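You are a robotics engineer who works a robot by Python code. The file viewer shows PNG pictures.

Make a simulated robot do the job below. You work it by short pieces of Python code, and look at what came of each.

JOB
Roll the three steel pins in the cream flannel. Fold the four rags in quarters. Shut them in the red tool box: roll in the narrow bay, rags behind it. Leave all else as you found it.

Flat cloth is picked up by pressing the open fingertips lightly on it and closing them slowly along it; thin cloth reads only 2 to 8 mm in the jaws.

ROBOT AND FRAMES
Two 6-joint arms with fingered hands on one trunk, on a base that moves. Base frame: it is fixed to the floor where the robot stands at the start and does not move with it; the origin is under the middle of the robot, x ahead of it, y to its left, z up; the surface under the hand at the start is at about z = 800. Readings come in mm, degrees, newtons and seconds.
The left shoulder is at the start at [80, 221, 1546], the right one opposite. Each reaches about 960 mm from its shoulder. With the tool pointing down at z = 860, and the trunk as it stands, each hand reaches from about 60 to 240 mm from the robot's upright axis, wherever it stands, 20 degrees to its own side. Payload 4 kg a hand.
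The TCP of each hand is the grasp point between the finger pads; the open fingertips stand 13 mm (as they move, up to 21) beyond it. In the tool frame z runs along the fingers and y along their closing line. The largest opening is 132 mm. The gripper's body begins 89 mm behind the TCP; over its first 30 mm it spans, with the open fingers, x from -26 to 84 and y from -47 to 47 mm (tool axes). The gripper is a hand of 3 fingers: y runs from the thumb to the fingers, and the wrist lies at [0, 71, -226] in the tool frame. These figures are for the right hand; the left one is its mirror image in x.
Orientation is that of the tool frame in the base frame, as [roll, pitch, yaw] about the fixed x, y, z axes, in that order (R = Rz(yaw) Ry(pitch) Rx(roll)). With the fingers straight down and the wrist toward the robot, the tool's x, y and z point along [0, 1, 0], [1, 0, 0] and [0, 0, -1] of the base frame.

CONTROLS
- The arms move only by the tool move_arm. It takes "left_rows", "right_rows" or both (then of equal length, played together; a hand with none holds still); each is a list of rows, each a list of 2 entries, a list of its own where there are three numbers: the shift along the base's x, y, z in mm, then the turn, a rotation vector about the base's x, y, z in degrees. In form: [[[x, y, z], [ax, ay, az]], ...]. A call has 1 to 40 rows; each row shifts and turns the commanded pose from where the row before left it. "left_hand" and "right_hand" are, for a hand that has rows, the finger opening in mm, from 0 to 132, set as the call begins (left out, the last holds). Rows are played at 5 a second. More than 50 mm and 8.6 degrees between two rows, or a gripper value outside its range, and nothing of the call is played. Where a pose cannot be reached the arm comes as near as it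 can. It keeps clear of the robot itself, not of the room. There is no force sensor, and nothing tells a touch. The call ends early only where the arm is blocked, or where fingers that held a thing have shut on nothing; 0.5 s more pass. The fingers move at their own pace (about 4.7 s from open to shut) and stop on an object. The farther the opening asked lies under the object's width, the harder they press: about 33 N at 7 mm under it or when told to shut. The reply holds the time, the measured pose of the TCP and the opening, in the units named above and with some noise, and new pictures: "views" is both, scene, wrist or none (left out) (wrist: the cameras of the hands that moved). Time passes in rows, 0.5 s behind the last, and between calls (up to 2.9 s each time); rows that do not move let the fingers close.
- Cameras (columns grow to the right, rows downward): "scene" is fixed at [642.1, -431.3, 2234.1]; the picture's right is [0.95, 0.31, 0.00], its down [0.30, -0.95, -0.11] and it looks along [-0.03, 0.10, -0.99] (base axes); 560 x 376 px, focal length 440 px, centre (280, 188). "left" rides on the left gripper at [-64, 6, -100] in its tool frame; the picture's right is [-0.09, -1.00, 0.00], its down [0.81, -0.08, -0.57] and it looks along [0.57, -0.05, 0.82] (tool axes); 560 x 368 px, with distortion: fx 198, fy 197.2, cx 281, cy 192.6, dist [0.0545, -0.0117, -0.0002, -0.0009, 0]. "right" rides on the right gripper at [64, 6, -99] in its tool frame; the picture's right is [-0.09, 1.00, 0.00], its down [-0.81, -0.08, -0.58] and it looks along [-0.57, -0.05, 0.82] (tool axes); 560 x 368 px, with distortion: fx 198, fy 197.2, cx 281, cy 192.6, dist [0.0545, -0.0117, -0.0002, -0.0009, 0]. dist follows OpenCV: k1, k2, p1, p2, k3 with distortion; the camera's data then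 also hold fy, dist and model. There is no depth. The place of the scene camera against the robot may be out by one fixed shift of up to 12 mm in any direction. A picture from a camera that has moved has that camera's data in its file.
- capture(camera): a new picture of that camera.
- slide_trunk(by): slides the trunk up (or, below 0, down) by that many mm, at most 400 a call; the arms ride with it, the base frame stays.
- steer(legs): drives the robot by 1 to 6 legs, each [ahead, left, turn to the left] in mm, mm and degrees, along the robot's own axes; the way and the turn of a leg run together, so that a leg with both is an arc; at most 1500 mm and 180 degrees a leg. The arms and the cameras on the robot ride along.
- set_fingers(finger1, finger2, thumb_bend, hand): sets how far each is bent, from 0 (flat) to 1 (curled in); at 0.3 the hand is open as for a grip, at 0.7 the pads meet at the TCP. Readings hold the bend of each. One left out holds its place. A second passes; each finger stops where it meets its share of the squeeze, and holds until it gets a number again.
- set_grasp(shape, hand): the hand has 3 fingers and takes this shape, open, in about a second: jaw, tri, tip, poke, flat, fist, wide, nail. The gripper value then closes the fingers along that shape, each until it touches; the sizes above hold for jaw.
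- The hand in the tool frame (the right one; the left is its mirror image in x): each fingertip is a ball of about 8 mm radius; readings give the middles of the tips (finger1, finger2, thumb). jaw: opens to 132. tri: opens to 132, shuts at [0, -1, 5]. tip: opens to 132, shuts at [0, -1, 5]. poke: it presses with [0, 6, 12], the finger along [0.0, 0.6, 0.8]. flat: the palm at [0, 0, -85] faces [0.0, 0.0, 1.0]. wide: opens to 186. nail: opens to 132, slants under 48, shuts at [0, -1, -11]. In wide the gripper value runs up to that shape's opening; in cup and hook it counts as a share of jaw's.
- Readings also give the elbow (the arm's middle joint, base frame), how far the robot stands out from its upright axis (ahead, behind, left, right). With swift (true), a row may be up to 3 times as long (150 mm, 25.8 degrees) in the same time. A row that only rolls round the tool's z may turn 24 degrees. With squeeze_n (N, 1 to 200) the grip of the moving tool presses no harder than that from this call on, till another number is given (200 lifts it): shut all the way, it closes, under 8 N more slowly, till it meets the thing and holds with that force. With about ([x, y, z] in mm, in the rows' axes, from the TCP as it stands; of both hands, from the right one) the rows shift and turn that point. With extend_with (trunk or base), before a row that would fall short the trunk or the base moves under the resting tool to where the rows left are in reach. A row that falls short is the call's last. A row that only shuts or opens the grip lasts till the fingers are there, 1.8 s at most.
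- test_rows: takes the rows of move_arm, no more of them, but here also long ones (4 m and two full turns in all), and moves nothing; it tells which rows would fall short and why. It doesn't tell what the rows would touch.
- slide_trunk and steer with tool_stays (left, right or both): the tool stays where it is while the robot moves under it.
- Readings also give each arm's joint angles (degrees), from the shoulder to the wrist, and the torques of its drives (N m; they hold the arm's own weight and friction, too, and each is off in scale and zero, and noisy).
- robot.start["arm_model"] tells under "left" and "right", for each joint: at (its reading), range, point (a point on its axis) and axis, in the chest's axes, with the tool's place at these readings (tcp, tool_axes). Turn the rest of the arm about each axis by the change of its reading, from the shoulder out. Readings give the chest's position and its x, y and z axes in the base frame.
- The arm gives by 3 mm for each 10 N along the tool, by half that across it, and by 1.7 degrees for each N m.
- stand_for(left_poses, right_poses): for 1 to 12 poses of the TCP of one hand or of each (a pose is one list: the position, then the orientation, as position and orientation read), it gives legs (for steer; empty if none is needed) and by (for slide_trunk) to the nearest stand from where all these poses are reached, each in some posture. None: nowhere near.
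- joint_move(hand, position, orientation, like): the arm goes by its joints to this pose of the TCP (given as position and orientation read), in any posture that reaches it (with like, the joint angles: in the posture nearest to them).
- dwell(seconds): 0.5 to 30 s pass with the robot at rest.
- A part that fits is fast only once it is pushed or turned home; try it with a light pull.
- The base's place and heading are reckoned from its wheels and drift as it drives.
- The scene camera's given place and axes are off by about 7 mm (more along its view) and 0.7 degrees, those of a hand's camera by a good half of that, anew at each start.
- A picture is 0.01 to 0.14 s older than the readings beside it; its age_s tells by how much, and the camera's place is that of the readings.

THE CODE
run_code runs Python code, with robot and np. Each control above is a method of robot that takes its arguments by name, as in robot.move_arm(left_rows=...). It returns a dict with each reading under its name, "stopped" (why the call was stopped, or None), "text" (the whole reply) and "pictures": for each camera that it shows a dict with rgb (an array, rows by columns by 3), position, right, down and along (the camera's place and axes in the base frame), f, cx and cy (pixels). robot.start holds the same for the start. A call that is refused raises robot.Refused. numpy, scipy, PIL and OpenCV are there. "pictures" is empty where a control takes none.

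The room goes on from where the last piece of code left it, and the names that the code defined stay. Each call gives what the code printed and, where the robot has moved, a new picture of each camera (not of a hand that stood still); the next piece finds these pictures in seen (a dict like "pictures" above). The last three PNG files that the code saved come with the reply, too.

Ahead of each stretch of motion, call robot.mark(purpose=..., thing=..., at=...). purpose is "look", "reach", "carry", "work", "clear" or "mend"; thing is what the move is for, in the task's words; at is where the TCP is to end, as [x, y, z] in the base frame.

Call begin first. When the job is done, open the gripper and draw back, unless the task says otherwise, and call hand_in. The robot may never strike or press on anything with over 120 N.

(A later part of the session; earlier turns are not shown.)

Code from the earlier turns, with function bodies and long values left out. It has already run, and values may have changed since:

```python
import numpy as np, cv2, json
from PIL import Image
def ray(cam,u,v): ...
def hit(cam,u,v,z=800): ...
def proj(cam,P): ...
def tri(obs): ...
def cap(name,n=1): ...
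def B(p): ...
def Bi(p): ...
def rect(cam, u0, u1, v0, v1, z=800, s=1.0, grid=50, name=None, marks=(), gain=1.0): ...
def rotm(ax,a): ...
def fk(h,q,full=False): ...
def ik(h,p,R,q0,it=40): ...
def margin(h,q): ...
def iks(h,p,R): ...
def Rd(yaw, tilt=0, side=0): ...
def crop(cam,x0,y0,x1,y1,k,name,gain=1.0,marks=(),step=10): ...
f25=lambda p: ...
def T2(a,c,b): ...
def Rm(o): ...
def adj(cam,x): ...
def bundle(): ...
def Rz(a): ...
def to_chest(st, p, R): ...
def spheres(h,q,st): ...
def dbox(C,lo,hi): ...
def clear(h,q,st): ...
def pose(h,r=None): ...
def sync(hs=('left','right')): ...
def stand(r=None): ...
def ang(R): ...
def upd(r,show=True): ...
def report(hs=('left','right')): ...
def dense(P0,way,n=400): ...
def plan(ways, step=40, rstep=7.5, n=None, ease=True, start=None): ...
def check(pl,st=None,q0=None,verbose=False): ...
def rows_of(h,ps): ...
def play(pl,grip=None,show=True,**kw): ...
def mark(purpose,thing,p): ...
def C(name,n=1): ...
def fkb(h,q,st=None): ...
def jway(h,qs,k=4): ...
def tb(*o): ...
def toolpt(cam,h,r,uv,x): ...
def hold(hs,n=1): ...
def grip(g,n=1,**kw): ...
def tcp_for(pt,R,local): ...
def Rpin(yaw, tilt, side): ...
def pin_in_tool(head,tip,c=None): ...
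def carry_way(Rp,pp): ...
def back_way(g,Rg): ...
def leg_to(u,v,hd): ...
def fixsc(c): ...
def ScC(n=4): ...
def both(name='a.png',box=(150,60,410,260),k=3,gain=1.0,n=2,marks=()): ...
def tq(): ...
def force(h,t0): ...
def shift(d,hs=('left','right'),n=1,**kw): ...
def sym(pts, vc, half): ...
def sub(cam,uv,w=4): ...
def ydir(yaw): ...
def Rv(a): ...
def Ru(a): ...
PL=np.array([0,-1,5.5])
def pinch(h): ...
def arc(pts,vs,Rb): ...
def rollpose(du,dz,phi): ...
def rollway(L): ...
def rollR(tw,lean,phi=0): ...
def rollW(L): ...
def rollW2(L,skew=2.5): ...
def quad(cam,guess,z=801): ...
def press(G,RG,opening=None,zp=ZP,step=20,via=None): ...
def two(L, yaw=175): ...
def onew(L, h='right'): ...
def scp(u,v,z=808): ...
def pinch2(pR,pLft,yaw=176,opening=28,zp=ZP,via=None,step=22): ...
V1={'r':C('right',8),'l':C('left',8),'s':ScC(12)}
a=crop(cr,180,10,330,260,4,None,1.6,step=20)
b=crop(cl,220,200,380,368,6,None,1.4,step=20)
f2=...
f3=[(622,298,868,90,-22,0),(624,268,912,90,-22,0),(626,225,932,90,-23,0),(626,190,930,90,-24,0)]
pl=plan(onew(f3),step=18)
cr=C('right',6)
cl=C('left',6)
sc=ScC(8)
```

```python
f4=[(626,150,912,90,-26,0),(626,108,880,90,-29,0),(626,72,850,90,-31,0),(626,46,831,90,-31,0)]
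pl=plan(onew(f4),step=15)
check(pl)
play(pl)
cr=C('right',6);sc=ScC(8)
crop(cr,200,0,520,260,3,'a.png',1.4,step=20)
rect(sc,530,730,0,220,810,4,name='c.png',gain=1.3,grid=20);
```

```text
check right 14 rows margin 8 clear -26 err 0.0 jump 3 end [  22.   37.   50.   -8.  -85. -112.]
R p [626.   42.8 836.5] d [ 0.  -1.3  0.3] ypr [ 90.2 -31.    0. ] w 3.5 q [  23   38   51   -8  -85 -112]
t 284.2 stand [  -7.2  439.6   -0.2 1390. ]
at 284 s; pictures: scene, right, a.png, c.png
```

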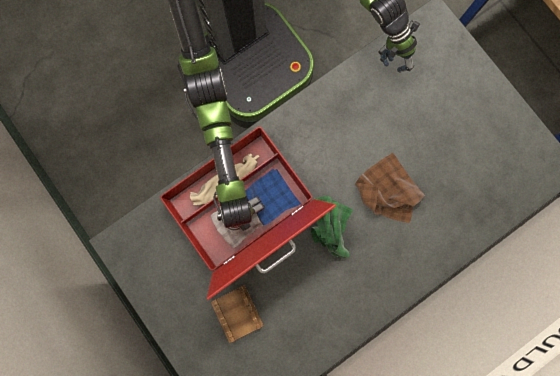

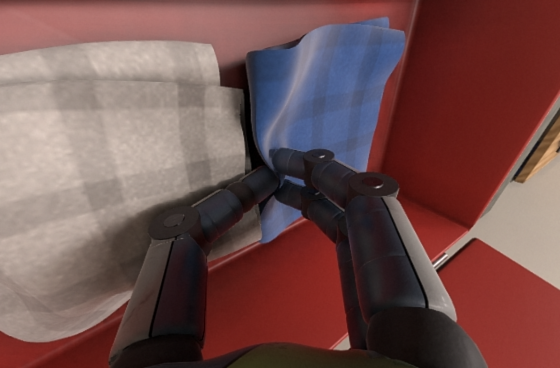

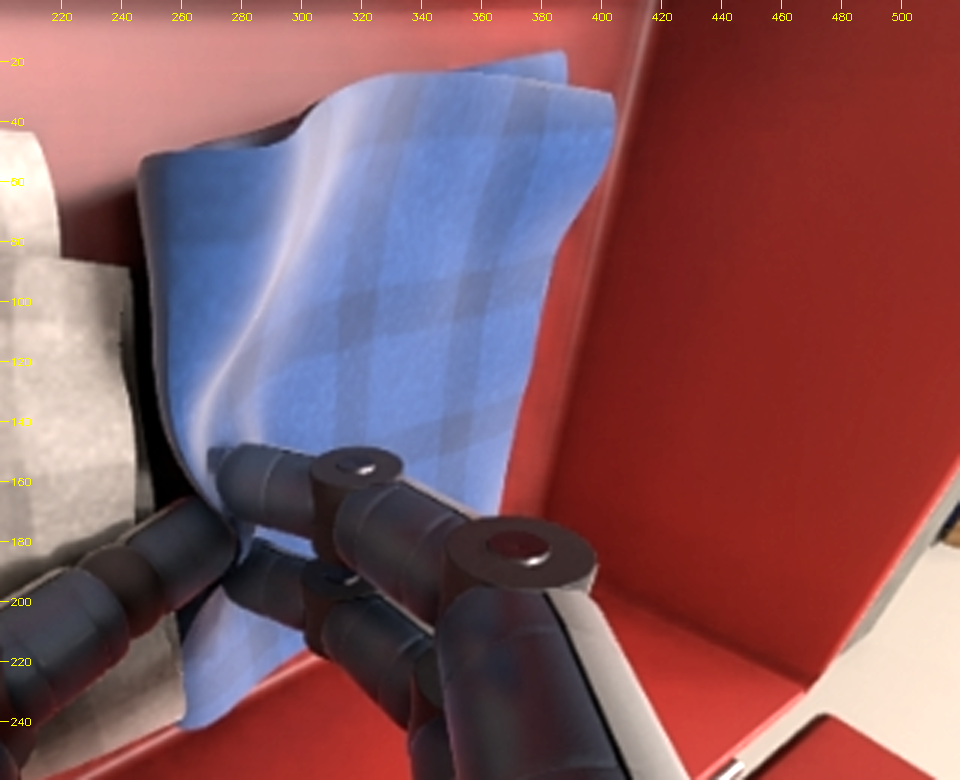

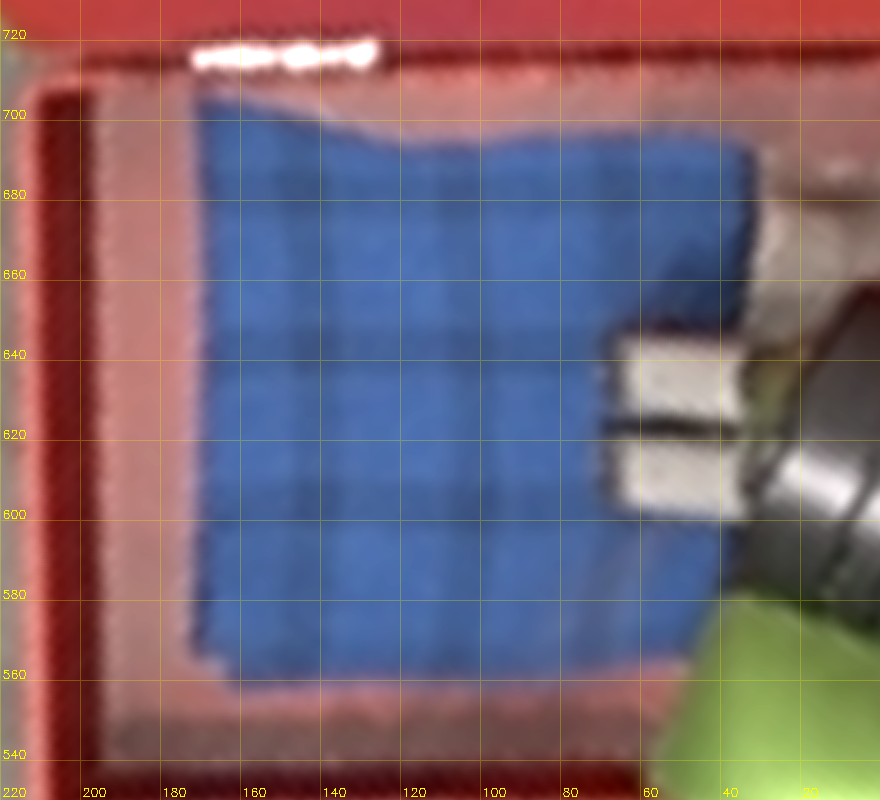

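```python
mark('clear','blue rag',(620,80,950))
play(plan(onew([(626,45,834,90,-31,0)]),n=2),grip={'right':19},show=False)
pl=plan(onew([(626,35,848,90,-30,0),(626,32,885,90,-24,0),(620,90,945,98,-8,0)]),step=28)
check(pl)
play(pl)
cr=C('right',6);sc=ScC(16)
crop(cr,120,0,440,260,3,'a.png',1.4,step=20)
rect(sc,700,990,320,560,810,4,name='c.png',gain=1.4,grid=20);
```

```text
check right 7 rows margin 14 clear -26 err 0.0 jump 7 end [   9.   30.   83.  -31. -101. -117.]
R p [620.   89.8 951.7] d [ 0.1 -0.4  1.1] ypr [97.9 -7.8 -0.1] w 20.6 q [   9   30   84  -31 -101 -117]
t 287.1 stand [  -7.2  439.5   -0.2 1390. ]
at 287 s; pictures: scene, right, a.png, c.png
```

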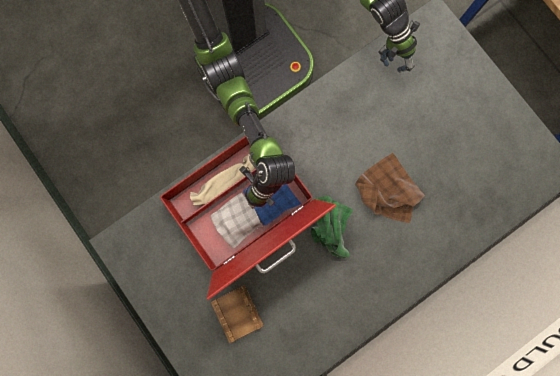

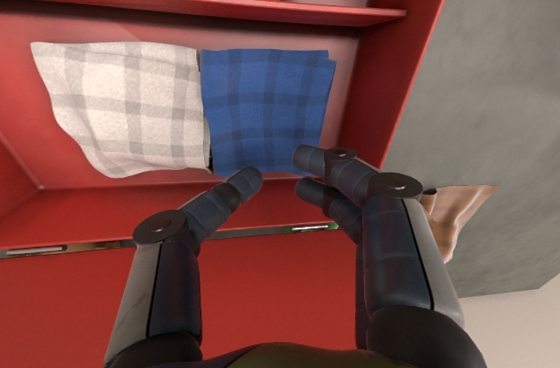

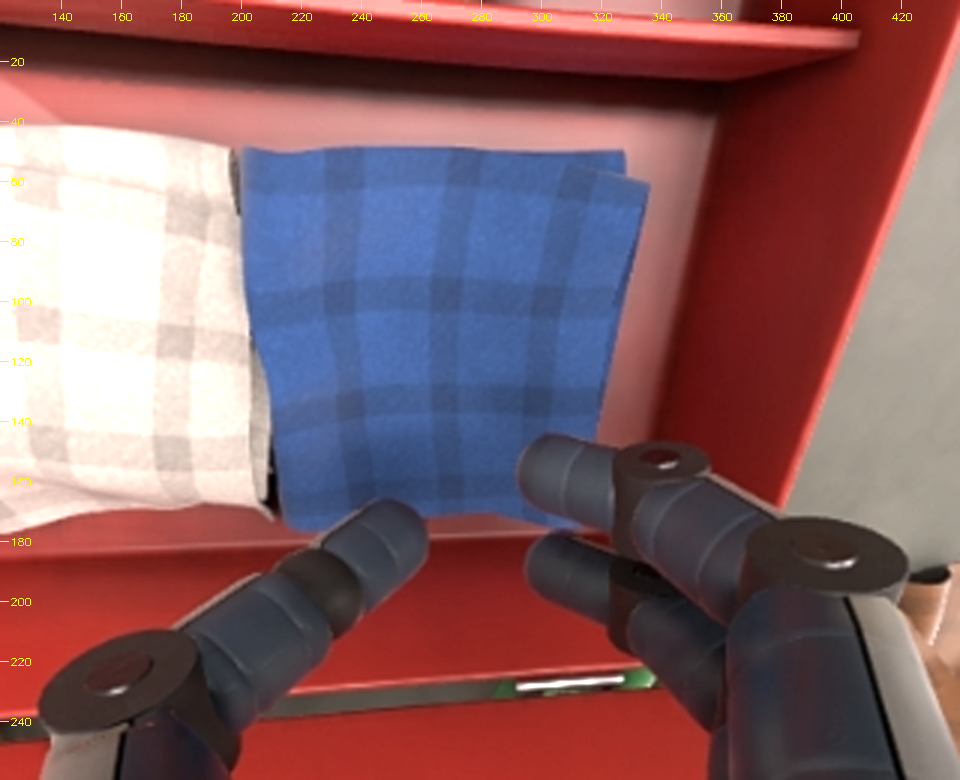

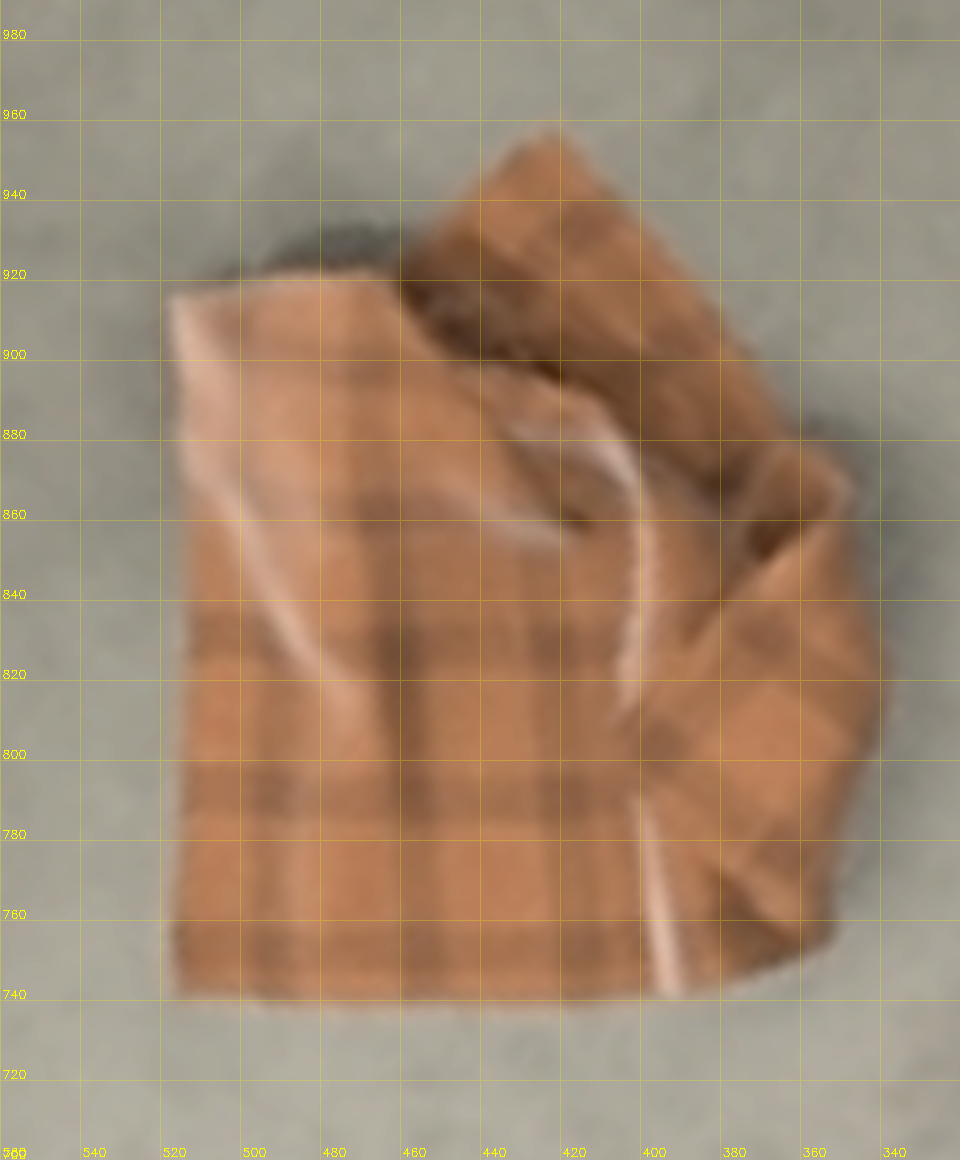

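```python
crop(V1['r'],135,120,275,235,8,'a.png',1.4,step=10)
crop(V1['l'],280,140,425,250,8,'b.png',1.2,step=10)
cl=C('left',10)
crop(cl,320,230,460,330,8,'c.png',1.2,step=10);
```

```text
at 287 s; pictures: a.png, b.png, c.png
```

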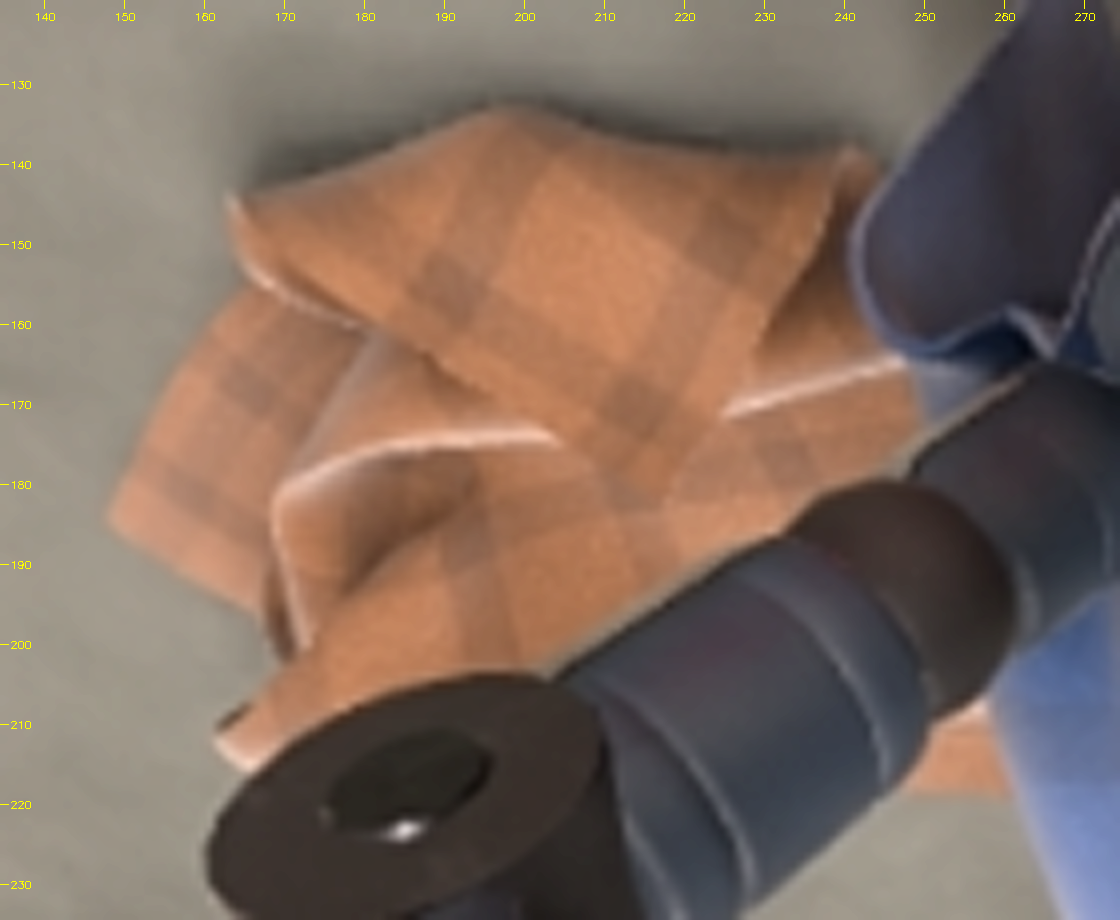

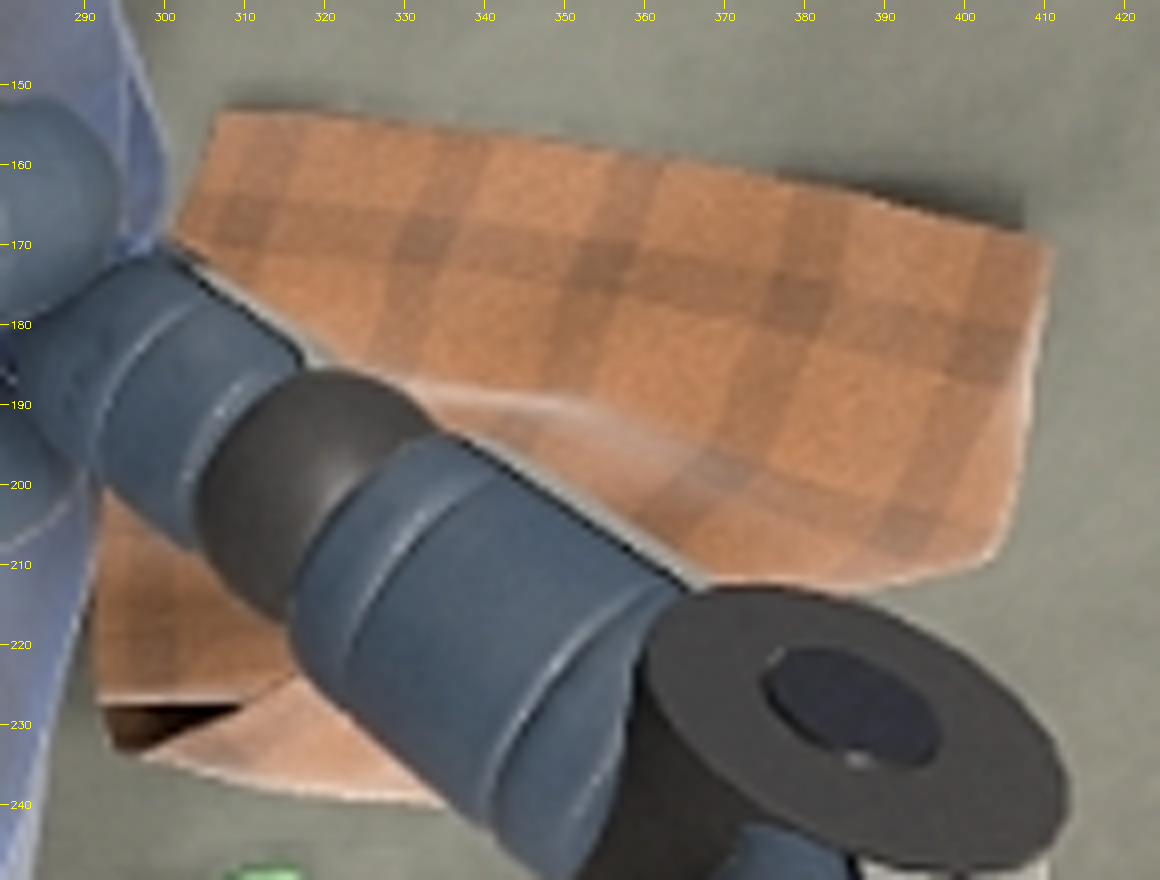

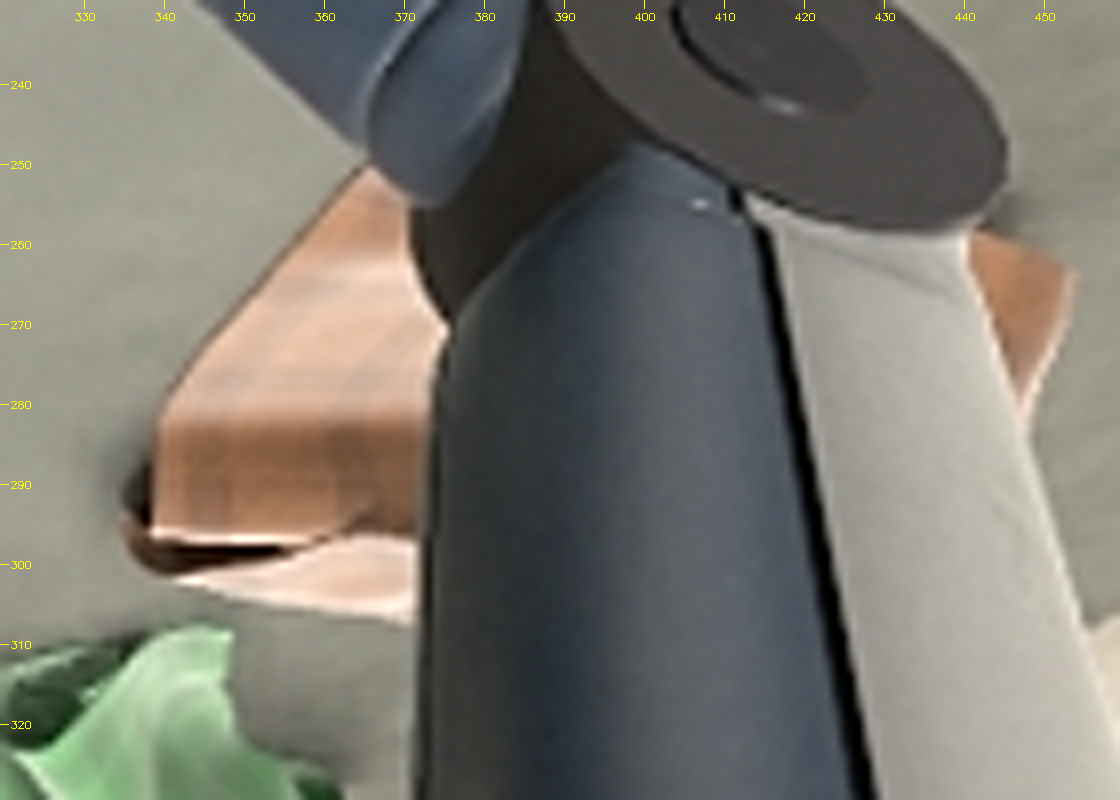

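```python
r1,l1=V1['r'],V1['l']
def scp(u,v,z=810): return proj(sc,B((u,v,z)))[0]
print('Btip',tb((r1,216.5,182.5),(cl,365,293.5)))
print('hump x flap near edge',tb((r1,224.5,171.5),(cl,355,297),(l1,309,228)))
print('hump near end',tb((cl,338.5,296.3),(l1,291.5,226.8),(sc,*scp(741,392))))
print('hump foot',tb((cl,339.5,282),(sc,*scp(739,412))))
print('foldback near',tb((r1,240,138),(cl,341,301.5),(l1,297,234)))
print('foldback far',tb((r1,163.5,144),(sc,*scp(868,347))))
print('foldback mid',tb((r1,199,133),(sc,*scp(822,337))))
print('D',Bi(hit(r1,148,184.5,802)),tb((r1,148,184.5),(sc,*scp(957,422))))
print('A',Bi(hit(l1,307,153,802)),tb((l1,307,153),(sc,*scp(741,517))))
print('G',tb((l1,411,170),(cl,453.5,263.5),(sc,*scp(916,518))))
print('G2',tb((l1,404,209),(r1,162,212),(sc,*scp(921,468))))
a=rect(r1,700,990,320,560,820,3,gain=1.4,grid=20);b=rect(l1,700,990,320,560,810,3,gain=1.2,grid=20)
Image.fromarray(np.hstack([b,a])).save('a.png')
crop(r1,30,0,260,130,5,'b.png',1.4,step=10)
crop(l1,270,235,365,312,12,'c.png',1.2,step=10);
```

```text
Btip (array([792. , 396.9, 830. ]), [8.5, 8.5])
hump x flap near edge (array([773. , 380.7, 829.5]), [7.7, 5.3, 3.9])
hump near end (array([736.6, 383.6, 827.9]), [5.4, 3.0, 6.2])
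hump foot (array([734.1, 408.4, 810.4]), [6.0, 6.0])
foldback near (array([755.4, 345.2, 814.3]), [7.0, 5.5, 1.8])
foldback far (array([868.1, 341.7, 815.9]), [4.0, 4.0])
foldback mid (array([823.2, 338.7, 787.3]), [2.9, 2.9])
D [954.6 413.4 802. ] (array([959.9, 420.9, 797.3]), [4.5, 4.5])
A [740.6 511.9 802. ] (array([739.4, 516.1, 810.2]), [1.8, 1.8])
G (array([911.4, 508.6, 823.2]), [2.0, 3.8, 5.7])
G2 (array([915.4, 449.8, 847.3]), [3.5, 4.8, 7.0])
at 287 s; pictures: a.png, b.png, c.png
```

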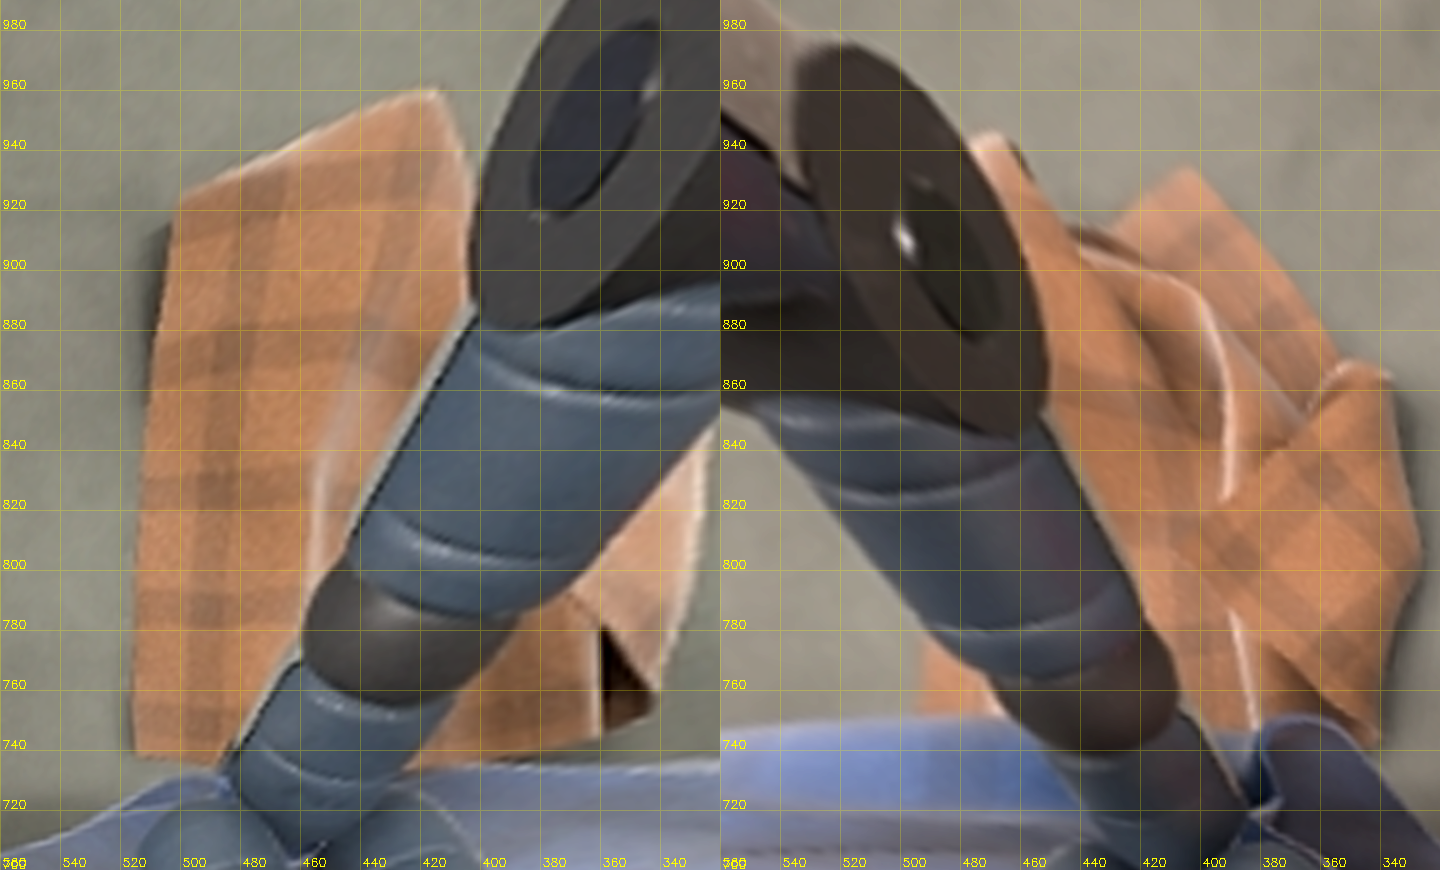

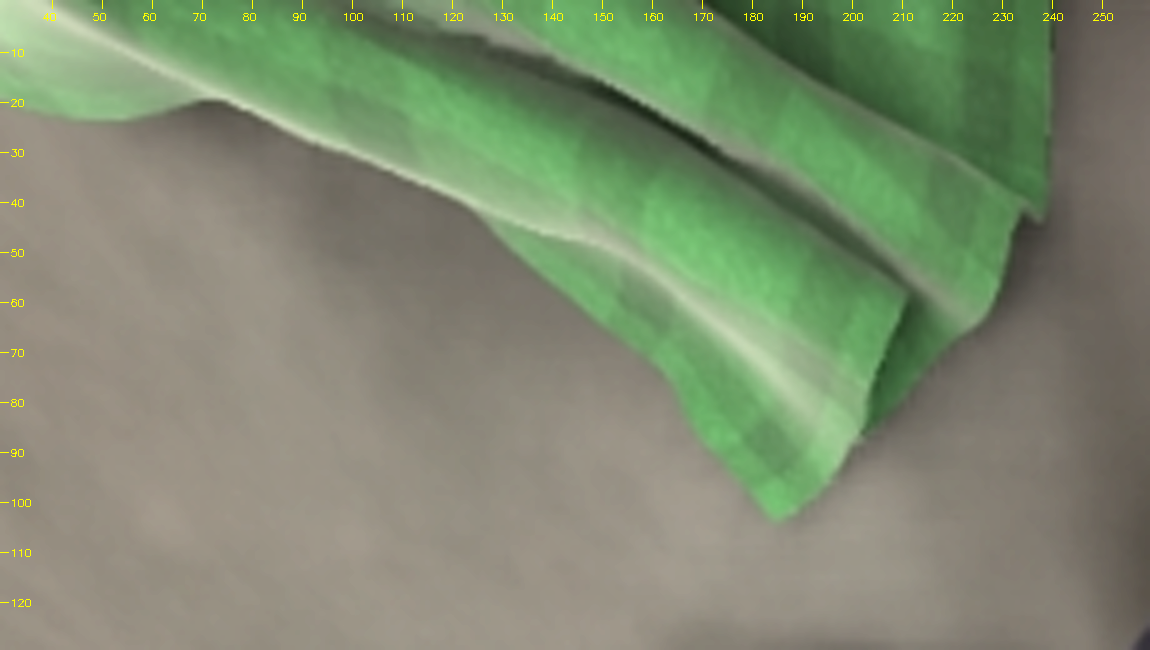

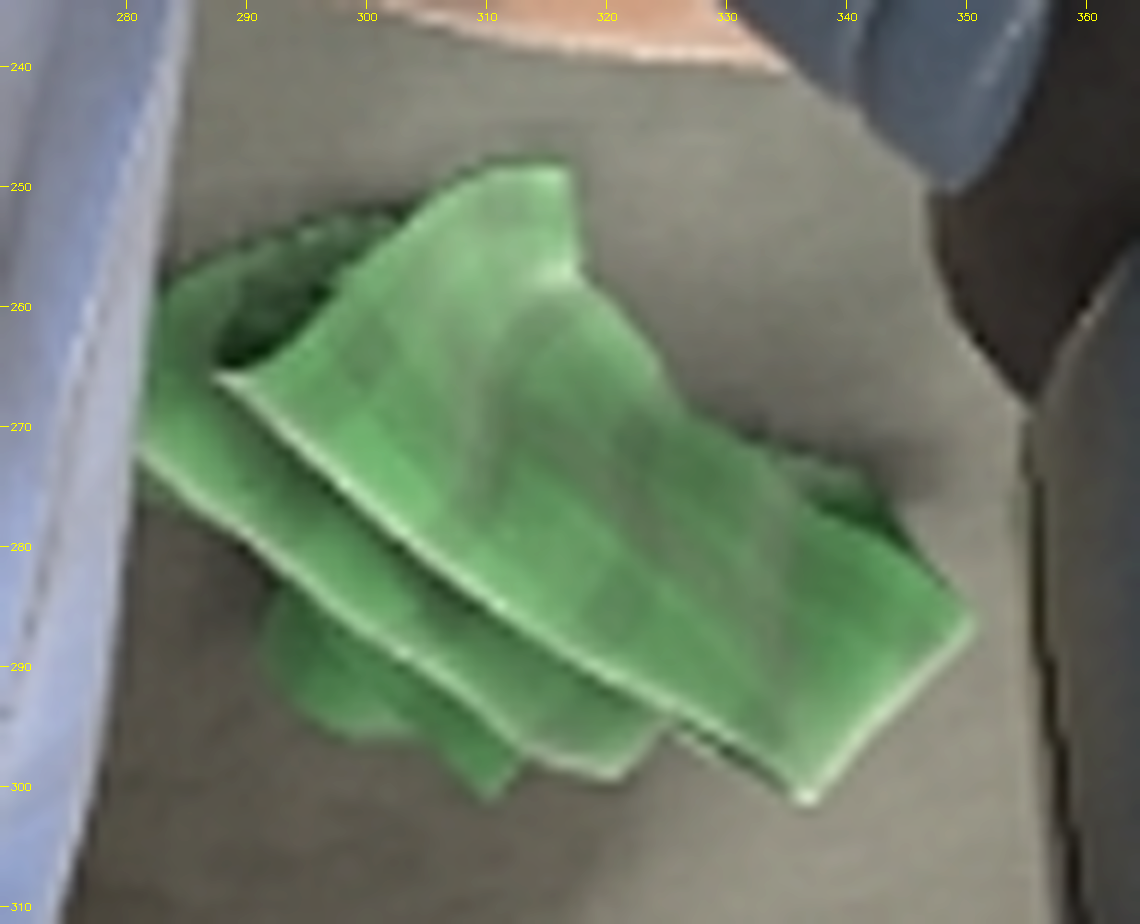

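```python
def pw(pt,R): return (tcp_for(pt,R,PL),R)
Apin=np.array([762,493,807.])
WL={'left':[pw(Apin,Rd(-140)),pw((760,480,900),Rv(6)@Rd(-145)),pw((752,455,1085),Rv(22)@Rd(-155)),pw((720,560,1000),Rv(15)@Rd(-160)),pw((690,640,880),Rv(10)@Rd(-165))]}
for st in [(45,440,0,1390),(60,440,0,1390),(80,440,0,1390),(60,440,0,1410)]:
    print(st)
    check(WL,st,verbose=(st[0]==60 and st[3]==1390))
    d=st[0]+7
    check(two([(850,455,1090,124,25),(780,455,1000,124,25),(660,455,880,124,30),(570,455,821,124,40),(715,455,808,124,0)],176),st,q0={'right':[-12,24,0,95,-12,-72,-165],'left':[-12,24,0,95,-12,-72,-165]})
    f2=[(640,455,808,90,0,0),(650,505,940,92,-8,-11),(630,368,840,90,-27,0),(624,268,912,90,-22,-4),(626,225,932,90,-23,-5),(626,190,930,90,-24,-4),(626,108,885,90,-29,0),(626,46,845,90,-31,0)]
    check(onew(f2),st,q0={'right':[-30,39,0,36,-35,-96,-58]},verbose=(st[0]==60 and st[3]==1390))
```

```text
(45, 440, 0, 1390)
check left 5 rows margin 15 clear 176 err 0.0 jump 87 end [  -5.   13.   94.  -15.  -59. -157.]
check right 5 rows margin 9 clear 38 err 0.0 jump 65 end [ -13.   24.   68.  -13.  -54. -159.]
check left 5 rows margin 5 clear 313 err 0.0 jump 66 end [  -9.   23.   70.  -11.  -54. -164.]
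check right 8 rows margin 1 clear -26 err 0.0 jump 32 end [  25.   27.   70.   -8.  -93. -115.]
(60, 440, 0, 1390)
   [761.2 492.4 812.5] [-140.    0.    0.] [ -21.   41.   40.  -38.  -64. -107.] 0 176
   [758.6 479.4 905.4] [-145.1    4.9    3.4] [ -22.   33.   67.  -36.  -74. -120.] 0 179
   [ 749.1  454.6 1089.8] [-156.6   20.1    9.1] [ -27.   32.   97.  -39.  -80. -135.] 0 213
   [ 717.7  559.7 1005.1] [-160.6   14.1    5.1] [ -15.   20.  103.  -26.  -75. -147.] 0 307
   [688.1 639.7 885.2] [-165.2    9.7    2.6] [  -5.   10.   97.  -15.  -60. -157.] 0 381
check left 5 rows margin 15 clear 176 err 0.0 jump 77 end [  -5.   10.   97.  -15.  -60. -157.]
check right 5 rows margin 8 clear 38 err 0.0 jump 66 end [ -13.   21.   72.  -13.  -56. -159.]
check left 5 rows margin 5 clear 313 err 0.0 jump 68 end [ -10.   20.   74.  -11.  -55. -163.]
   [640.  456.  813.5] [90.  0.  0.] [ -32.   36.   49.  -34. -105.  -61.] 0 198
   [648.9 505.2 945.5] [ 92.  -8. -11.] [ -35.   32.   78.  -36. -115.  -68.] 3 205
   [630.  366.4 845.4] [ 90. -27.   0.] [ -13.   19.   82.  -13. -104.  -80.] 0 68
   [623.6 266.9 917.5] [ 90. -22.  -4.] [  -4.   16.   99.  -20. -111.  -93.] 0 44
   [625.5 223.8 937.4] [ 90. -23.  -5.] [   2.   17.  101.  -18. -112.  -99.] 0 35
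   [625.6 188.7 935.4] [ 90. -24.  -4.] [   7.   18.  100.  -16. -111. -103.] 0 31
   [626.  106.2 890.3] [ 90. -29.   0.] [  18.   21.   86.  -11. -104. -111.] 0 -15
   [626.   44.  850.2] [ 90. -31.   0.] [  25.   25.   73.   -8.  -95. -116.] 0 -26
check right 8 rows margin 0 clear -26 err 3.1 jump 29 end [  25.   25.   73.   -8.  -95. -116.]
(80, 440, 0, 1390)
check left 5 rows margin 15 clear 176 err 0.0 jump 68 end [  -5.    7.  101.  -15.  -61. -157.]
check right 5 rows margin 8 clear 38 err 0.0 jump 67 end [ -14.   18.   77.  -13.  -57. -159.]
check left 5 rows margin 5 clear 313 err 0.0 jump 70 end [ -10.   17.   79.  -11.  -57. -163.]
check right 8 rows margin 0 clear -26 err 16.7 jump 27 end [  26.   22.   78.   -8.  -96. -117.]
(60, 440, 0, 1410)
check left 5 rows margin 16 clear 176 err 0.0 jump 85 end [  -5.   10.   94.  -16.  -57. -156.]
check right 5 rows margin 9 clear 38 err 0.0 jump 71 end [ -13.   22.   68.  -14.  -52. -158.]
check left 5 rows margin 6 clear 313 err 0.0 jump 75 end [ -10.   21.   70.  -11.  -52. -163.]
check right 8 rows margin 2 clear -26 err 0.0 jump 33 end [  25.   25.   70.   -8.  -91. -116.]
at 287 s; pictures: none, as the robot has not moved
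```

```python
mark('reach','brown rag, corner',(761,492,813))
W={'right':onew([(606,200,950,125,4)])['right']+[pw((590,310,925),Rv(10)@Rd(165))],
   'left':[pw((600,600,892),Rv(7)@Rd(-158)),pw((668,525,870),Rv(5)@Rd(-146))]}
pl=plan(W,step=40);check(pl)
play(pl,grip={'left':26,'right':30})
r=robot.steer(legs=[leg_to(50,440,0)[0]]);upd(r);sync()
cr=C('right',6);cl=C('left',6)
a=rect(cl,700,900,400,560,802,4,gain=1.2,grid=20);b=rect(cr,700,900,400,560,802,4,gain=1.4,grid=20)
Image.fromarray(np.hstack([a,b])).save('a.png')
crop(cl,200,80,480,320,4,'b.png',1.2,step=20);crop(cr,80,80,300,260,5,'c.png',1.4,step=20);
```

```text
check right 11 rows margin 15 clear 49 err 0.0 jump 4 end [ -16.    9.  106.  -22.  -71. -150.]
check left 11 rows margin 9 clear 255 err 0.0 jump 5 end [ -18.   26.   74.  -34.  -72. -124.]
R p [587.8 309.9 930.7] d [-0.3 -0.4  0.5] ypr [165.    9.8  -2.4] w 30.8 q [ -15    9  107  -22  -71 -150]
L p [666.5 523.7 876.1] d [-0.2 -0.8  0.7] ypr [-145.9    4.3    2.6] w 24.8 q [ -19   27   74  -35  -72 -123]
t 290.4 stand [  -7.2  439.5   -0.2 1390. ]
L p [721.5 528.2 876.5] d [54.8  3.8  1.1] ypr [-145.7    4.3    2.6] w 24.8 q [ -19   26   74  -35  -72 -124]
R p [644.3 313.2 931.5] d [56.2  2.9  1.3] ypr [165.3   9.9  -2.5] w 30.8 q [ -15    9  107  -22  -71 -150]
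t 292.3 stand [  49.8  441.1    0.1 1390. ]
at 292 s; pictures: scene, right, left, a.png, b.png, c.png
```

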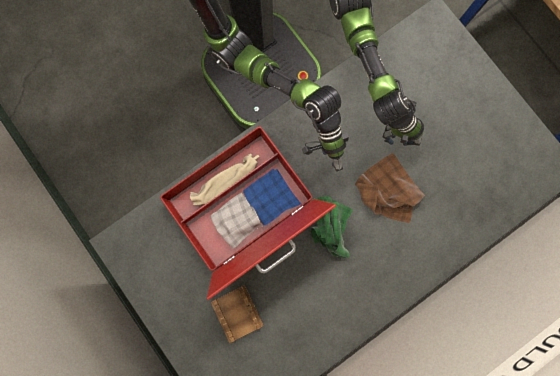

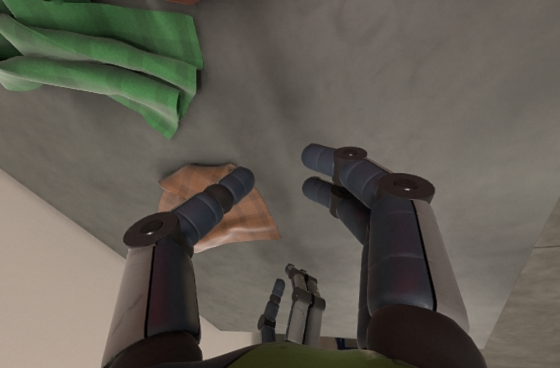

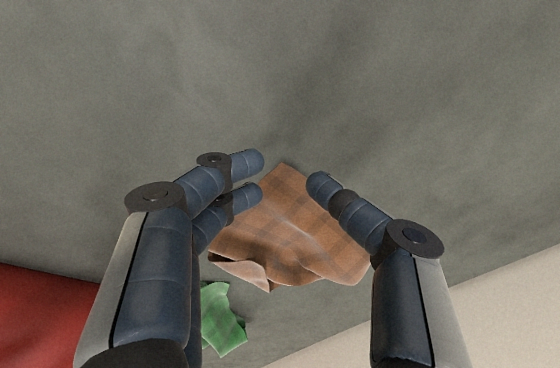

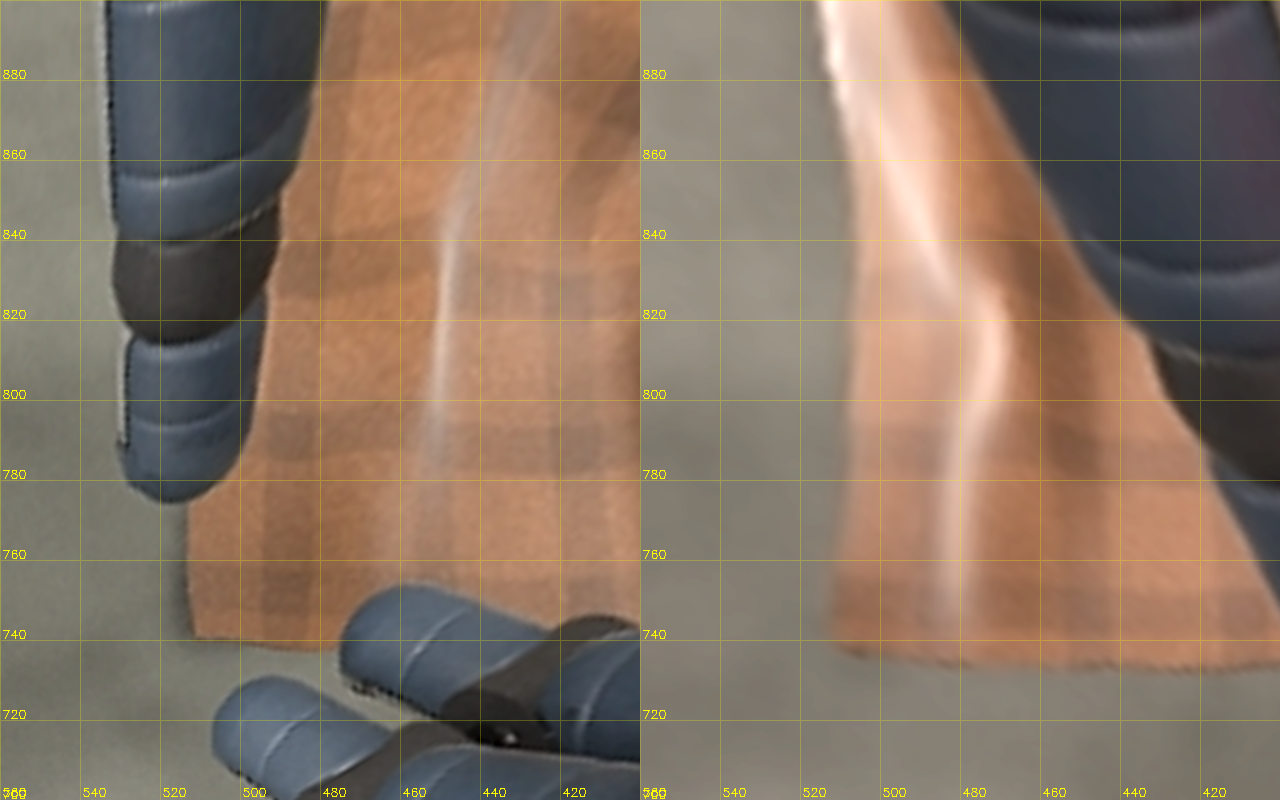

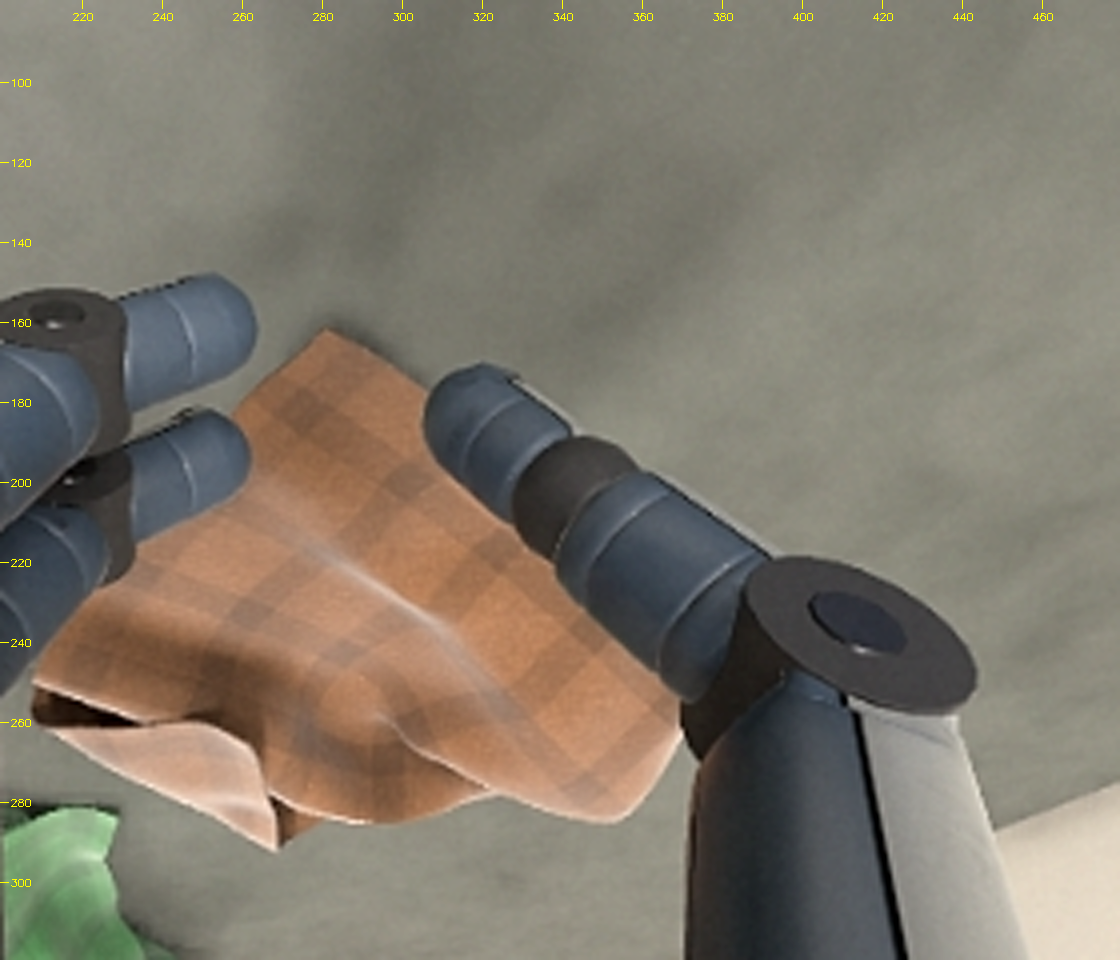

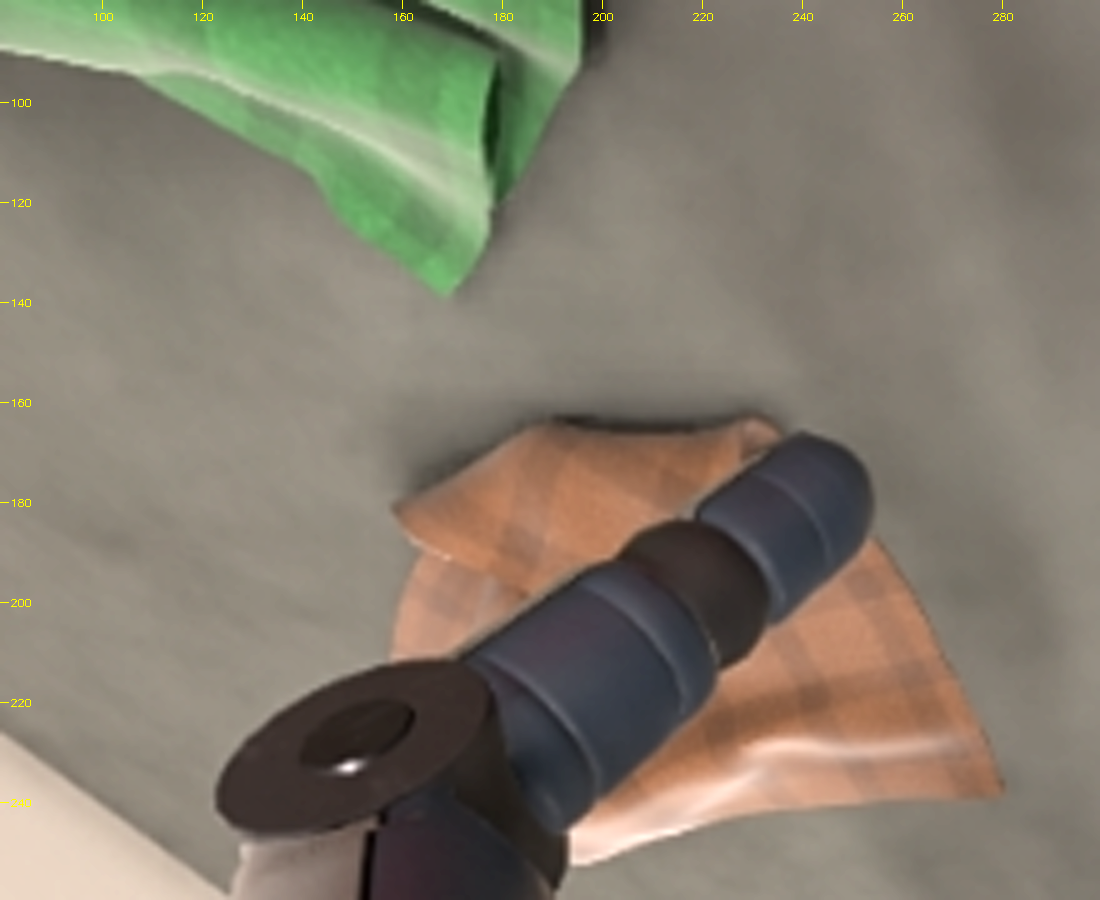

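```python
R=Rd(-138);G={'left':tcp_for((761,491,807),R,PL)}
press(G,{'left':R},None,step=20)
grip({'left':0},4,squeeze_n=20)
WL={'left':[pw((760,484,860),Rv(3)@Rd(-140)),pw((758,470,960),Rv(12)@Rd(-147)),pw((752,458,1080),Rv(22)@Rd(-155))]}
pl=plan(WL,step=30);check(pl)
mark('work','brown rag, shake out',pl['left'][-1][0])
play(pl)
cr=C('right',6);cl=C('left',6);sc=ScC(8)
crop(cr,60,100,340,368,4,'a.png',1.4,step=20);crop(cl,180,60,400,280,4,'b.png',1.2,step=20)
rect(sc,640,960,300,600,802,3,name='c.png',gain=1.3,grid=20);
```

```text
check left 8 rows margin 30 clear 172 err 0.0 jump 9 end [ -21.   45.   32.  -40.  -62. -103.]
L p [762.3 489.6 815. ] d [ 2.  -0.7  2.2] ypr [-138.1    0.    -0.2] w 25.2 q [ -21   46   30  -40  -62 -102]
t 294.2 stand [  49.8  441.1    0.1 1390.1]
L p [763.1 488.8 814. ] d [ 2.8 -1.5  1.2] ypr [-138.     0.1   -0.1] w 0.0 q [ -21   46   30  -40  -62 -102]
t 296.7 stand [  49.8  441.     0.1 1390. ]
check left 11 rows margin 36 clear 171 err 0.0 jump 10 end [ -26.   32.   95.  -38.  -78. -135.]
L p [ 750.4  456.9 1083.8] d [ 1.3 -0.7 -1. ] ypr [-156.8   20.     9. ] w 0.0 q [ -26   33   94  -38  -78 -135]
t 299.5 stand [  49.8  441.     0.1 1390. ]
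at 300 s; pictures: scene, left, a.png, b.png, c.png
```

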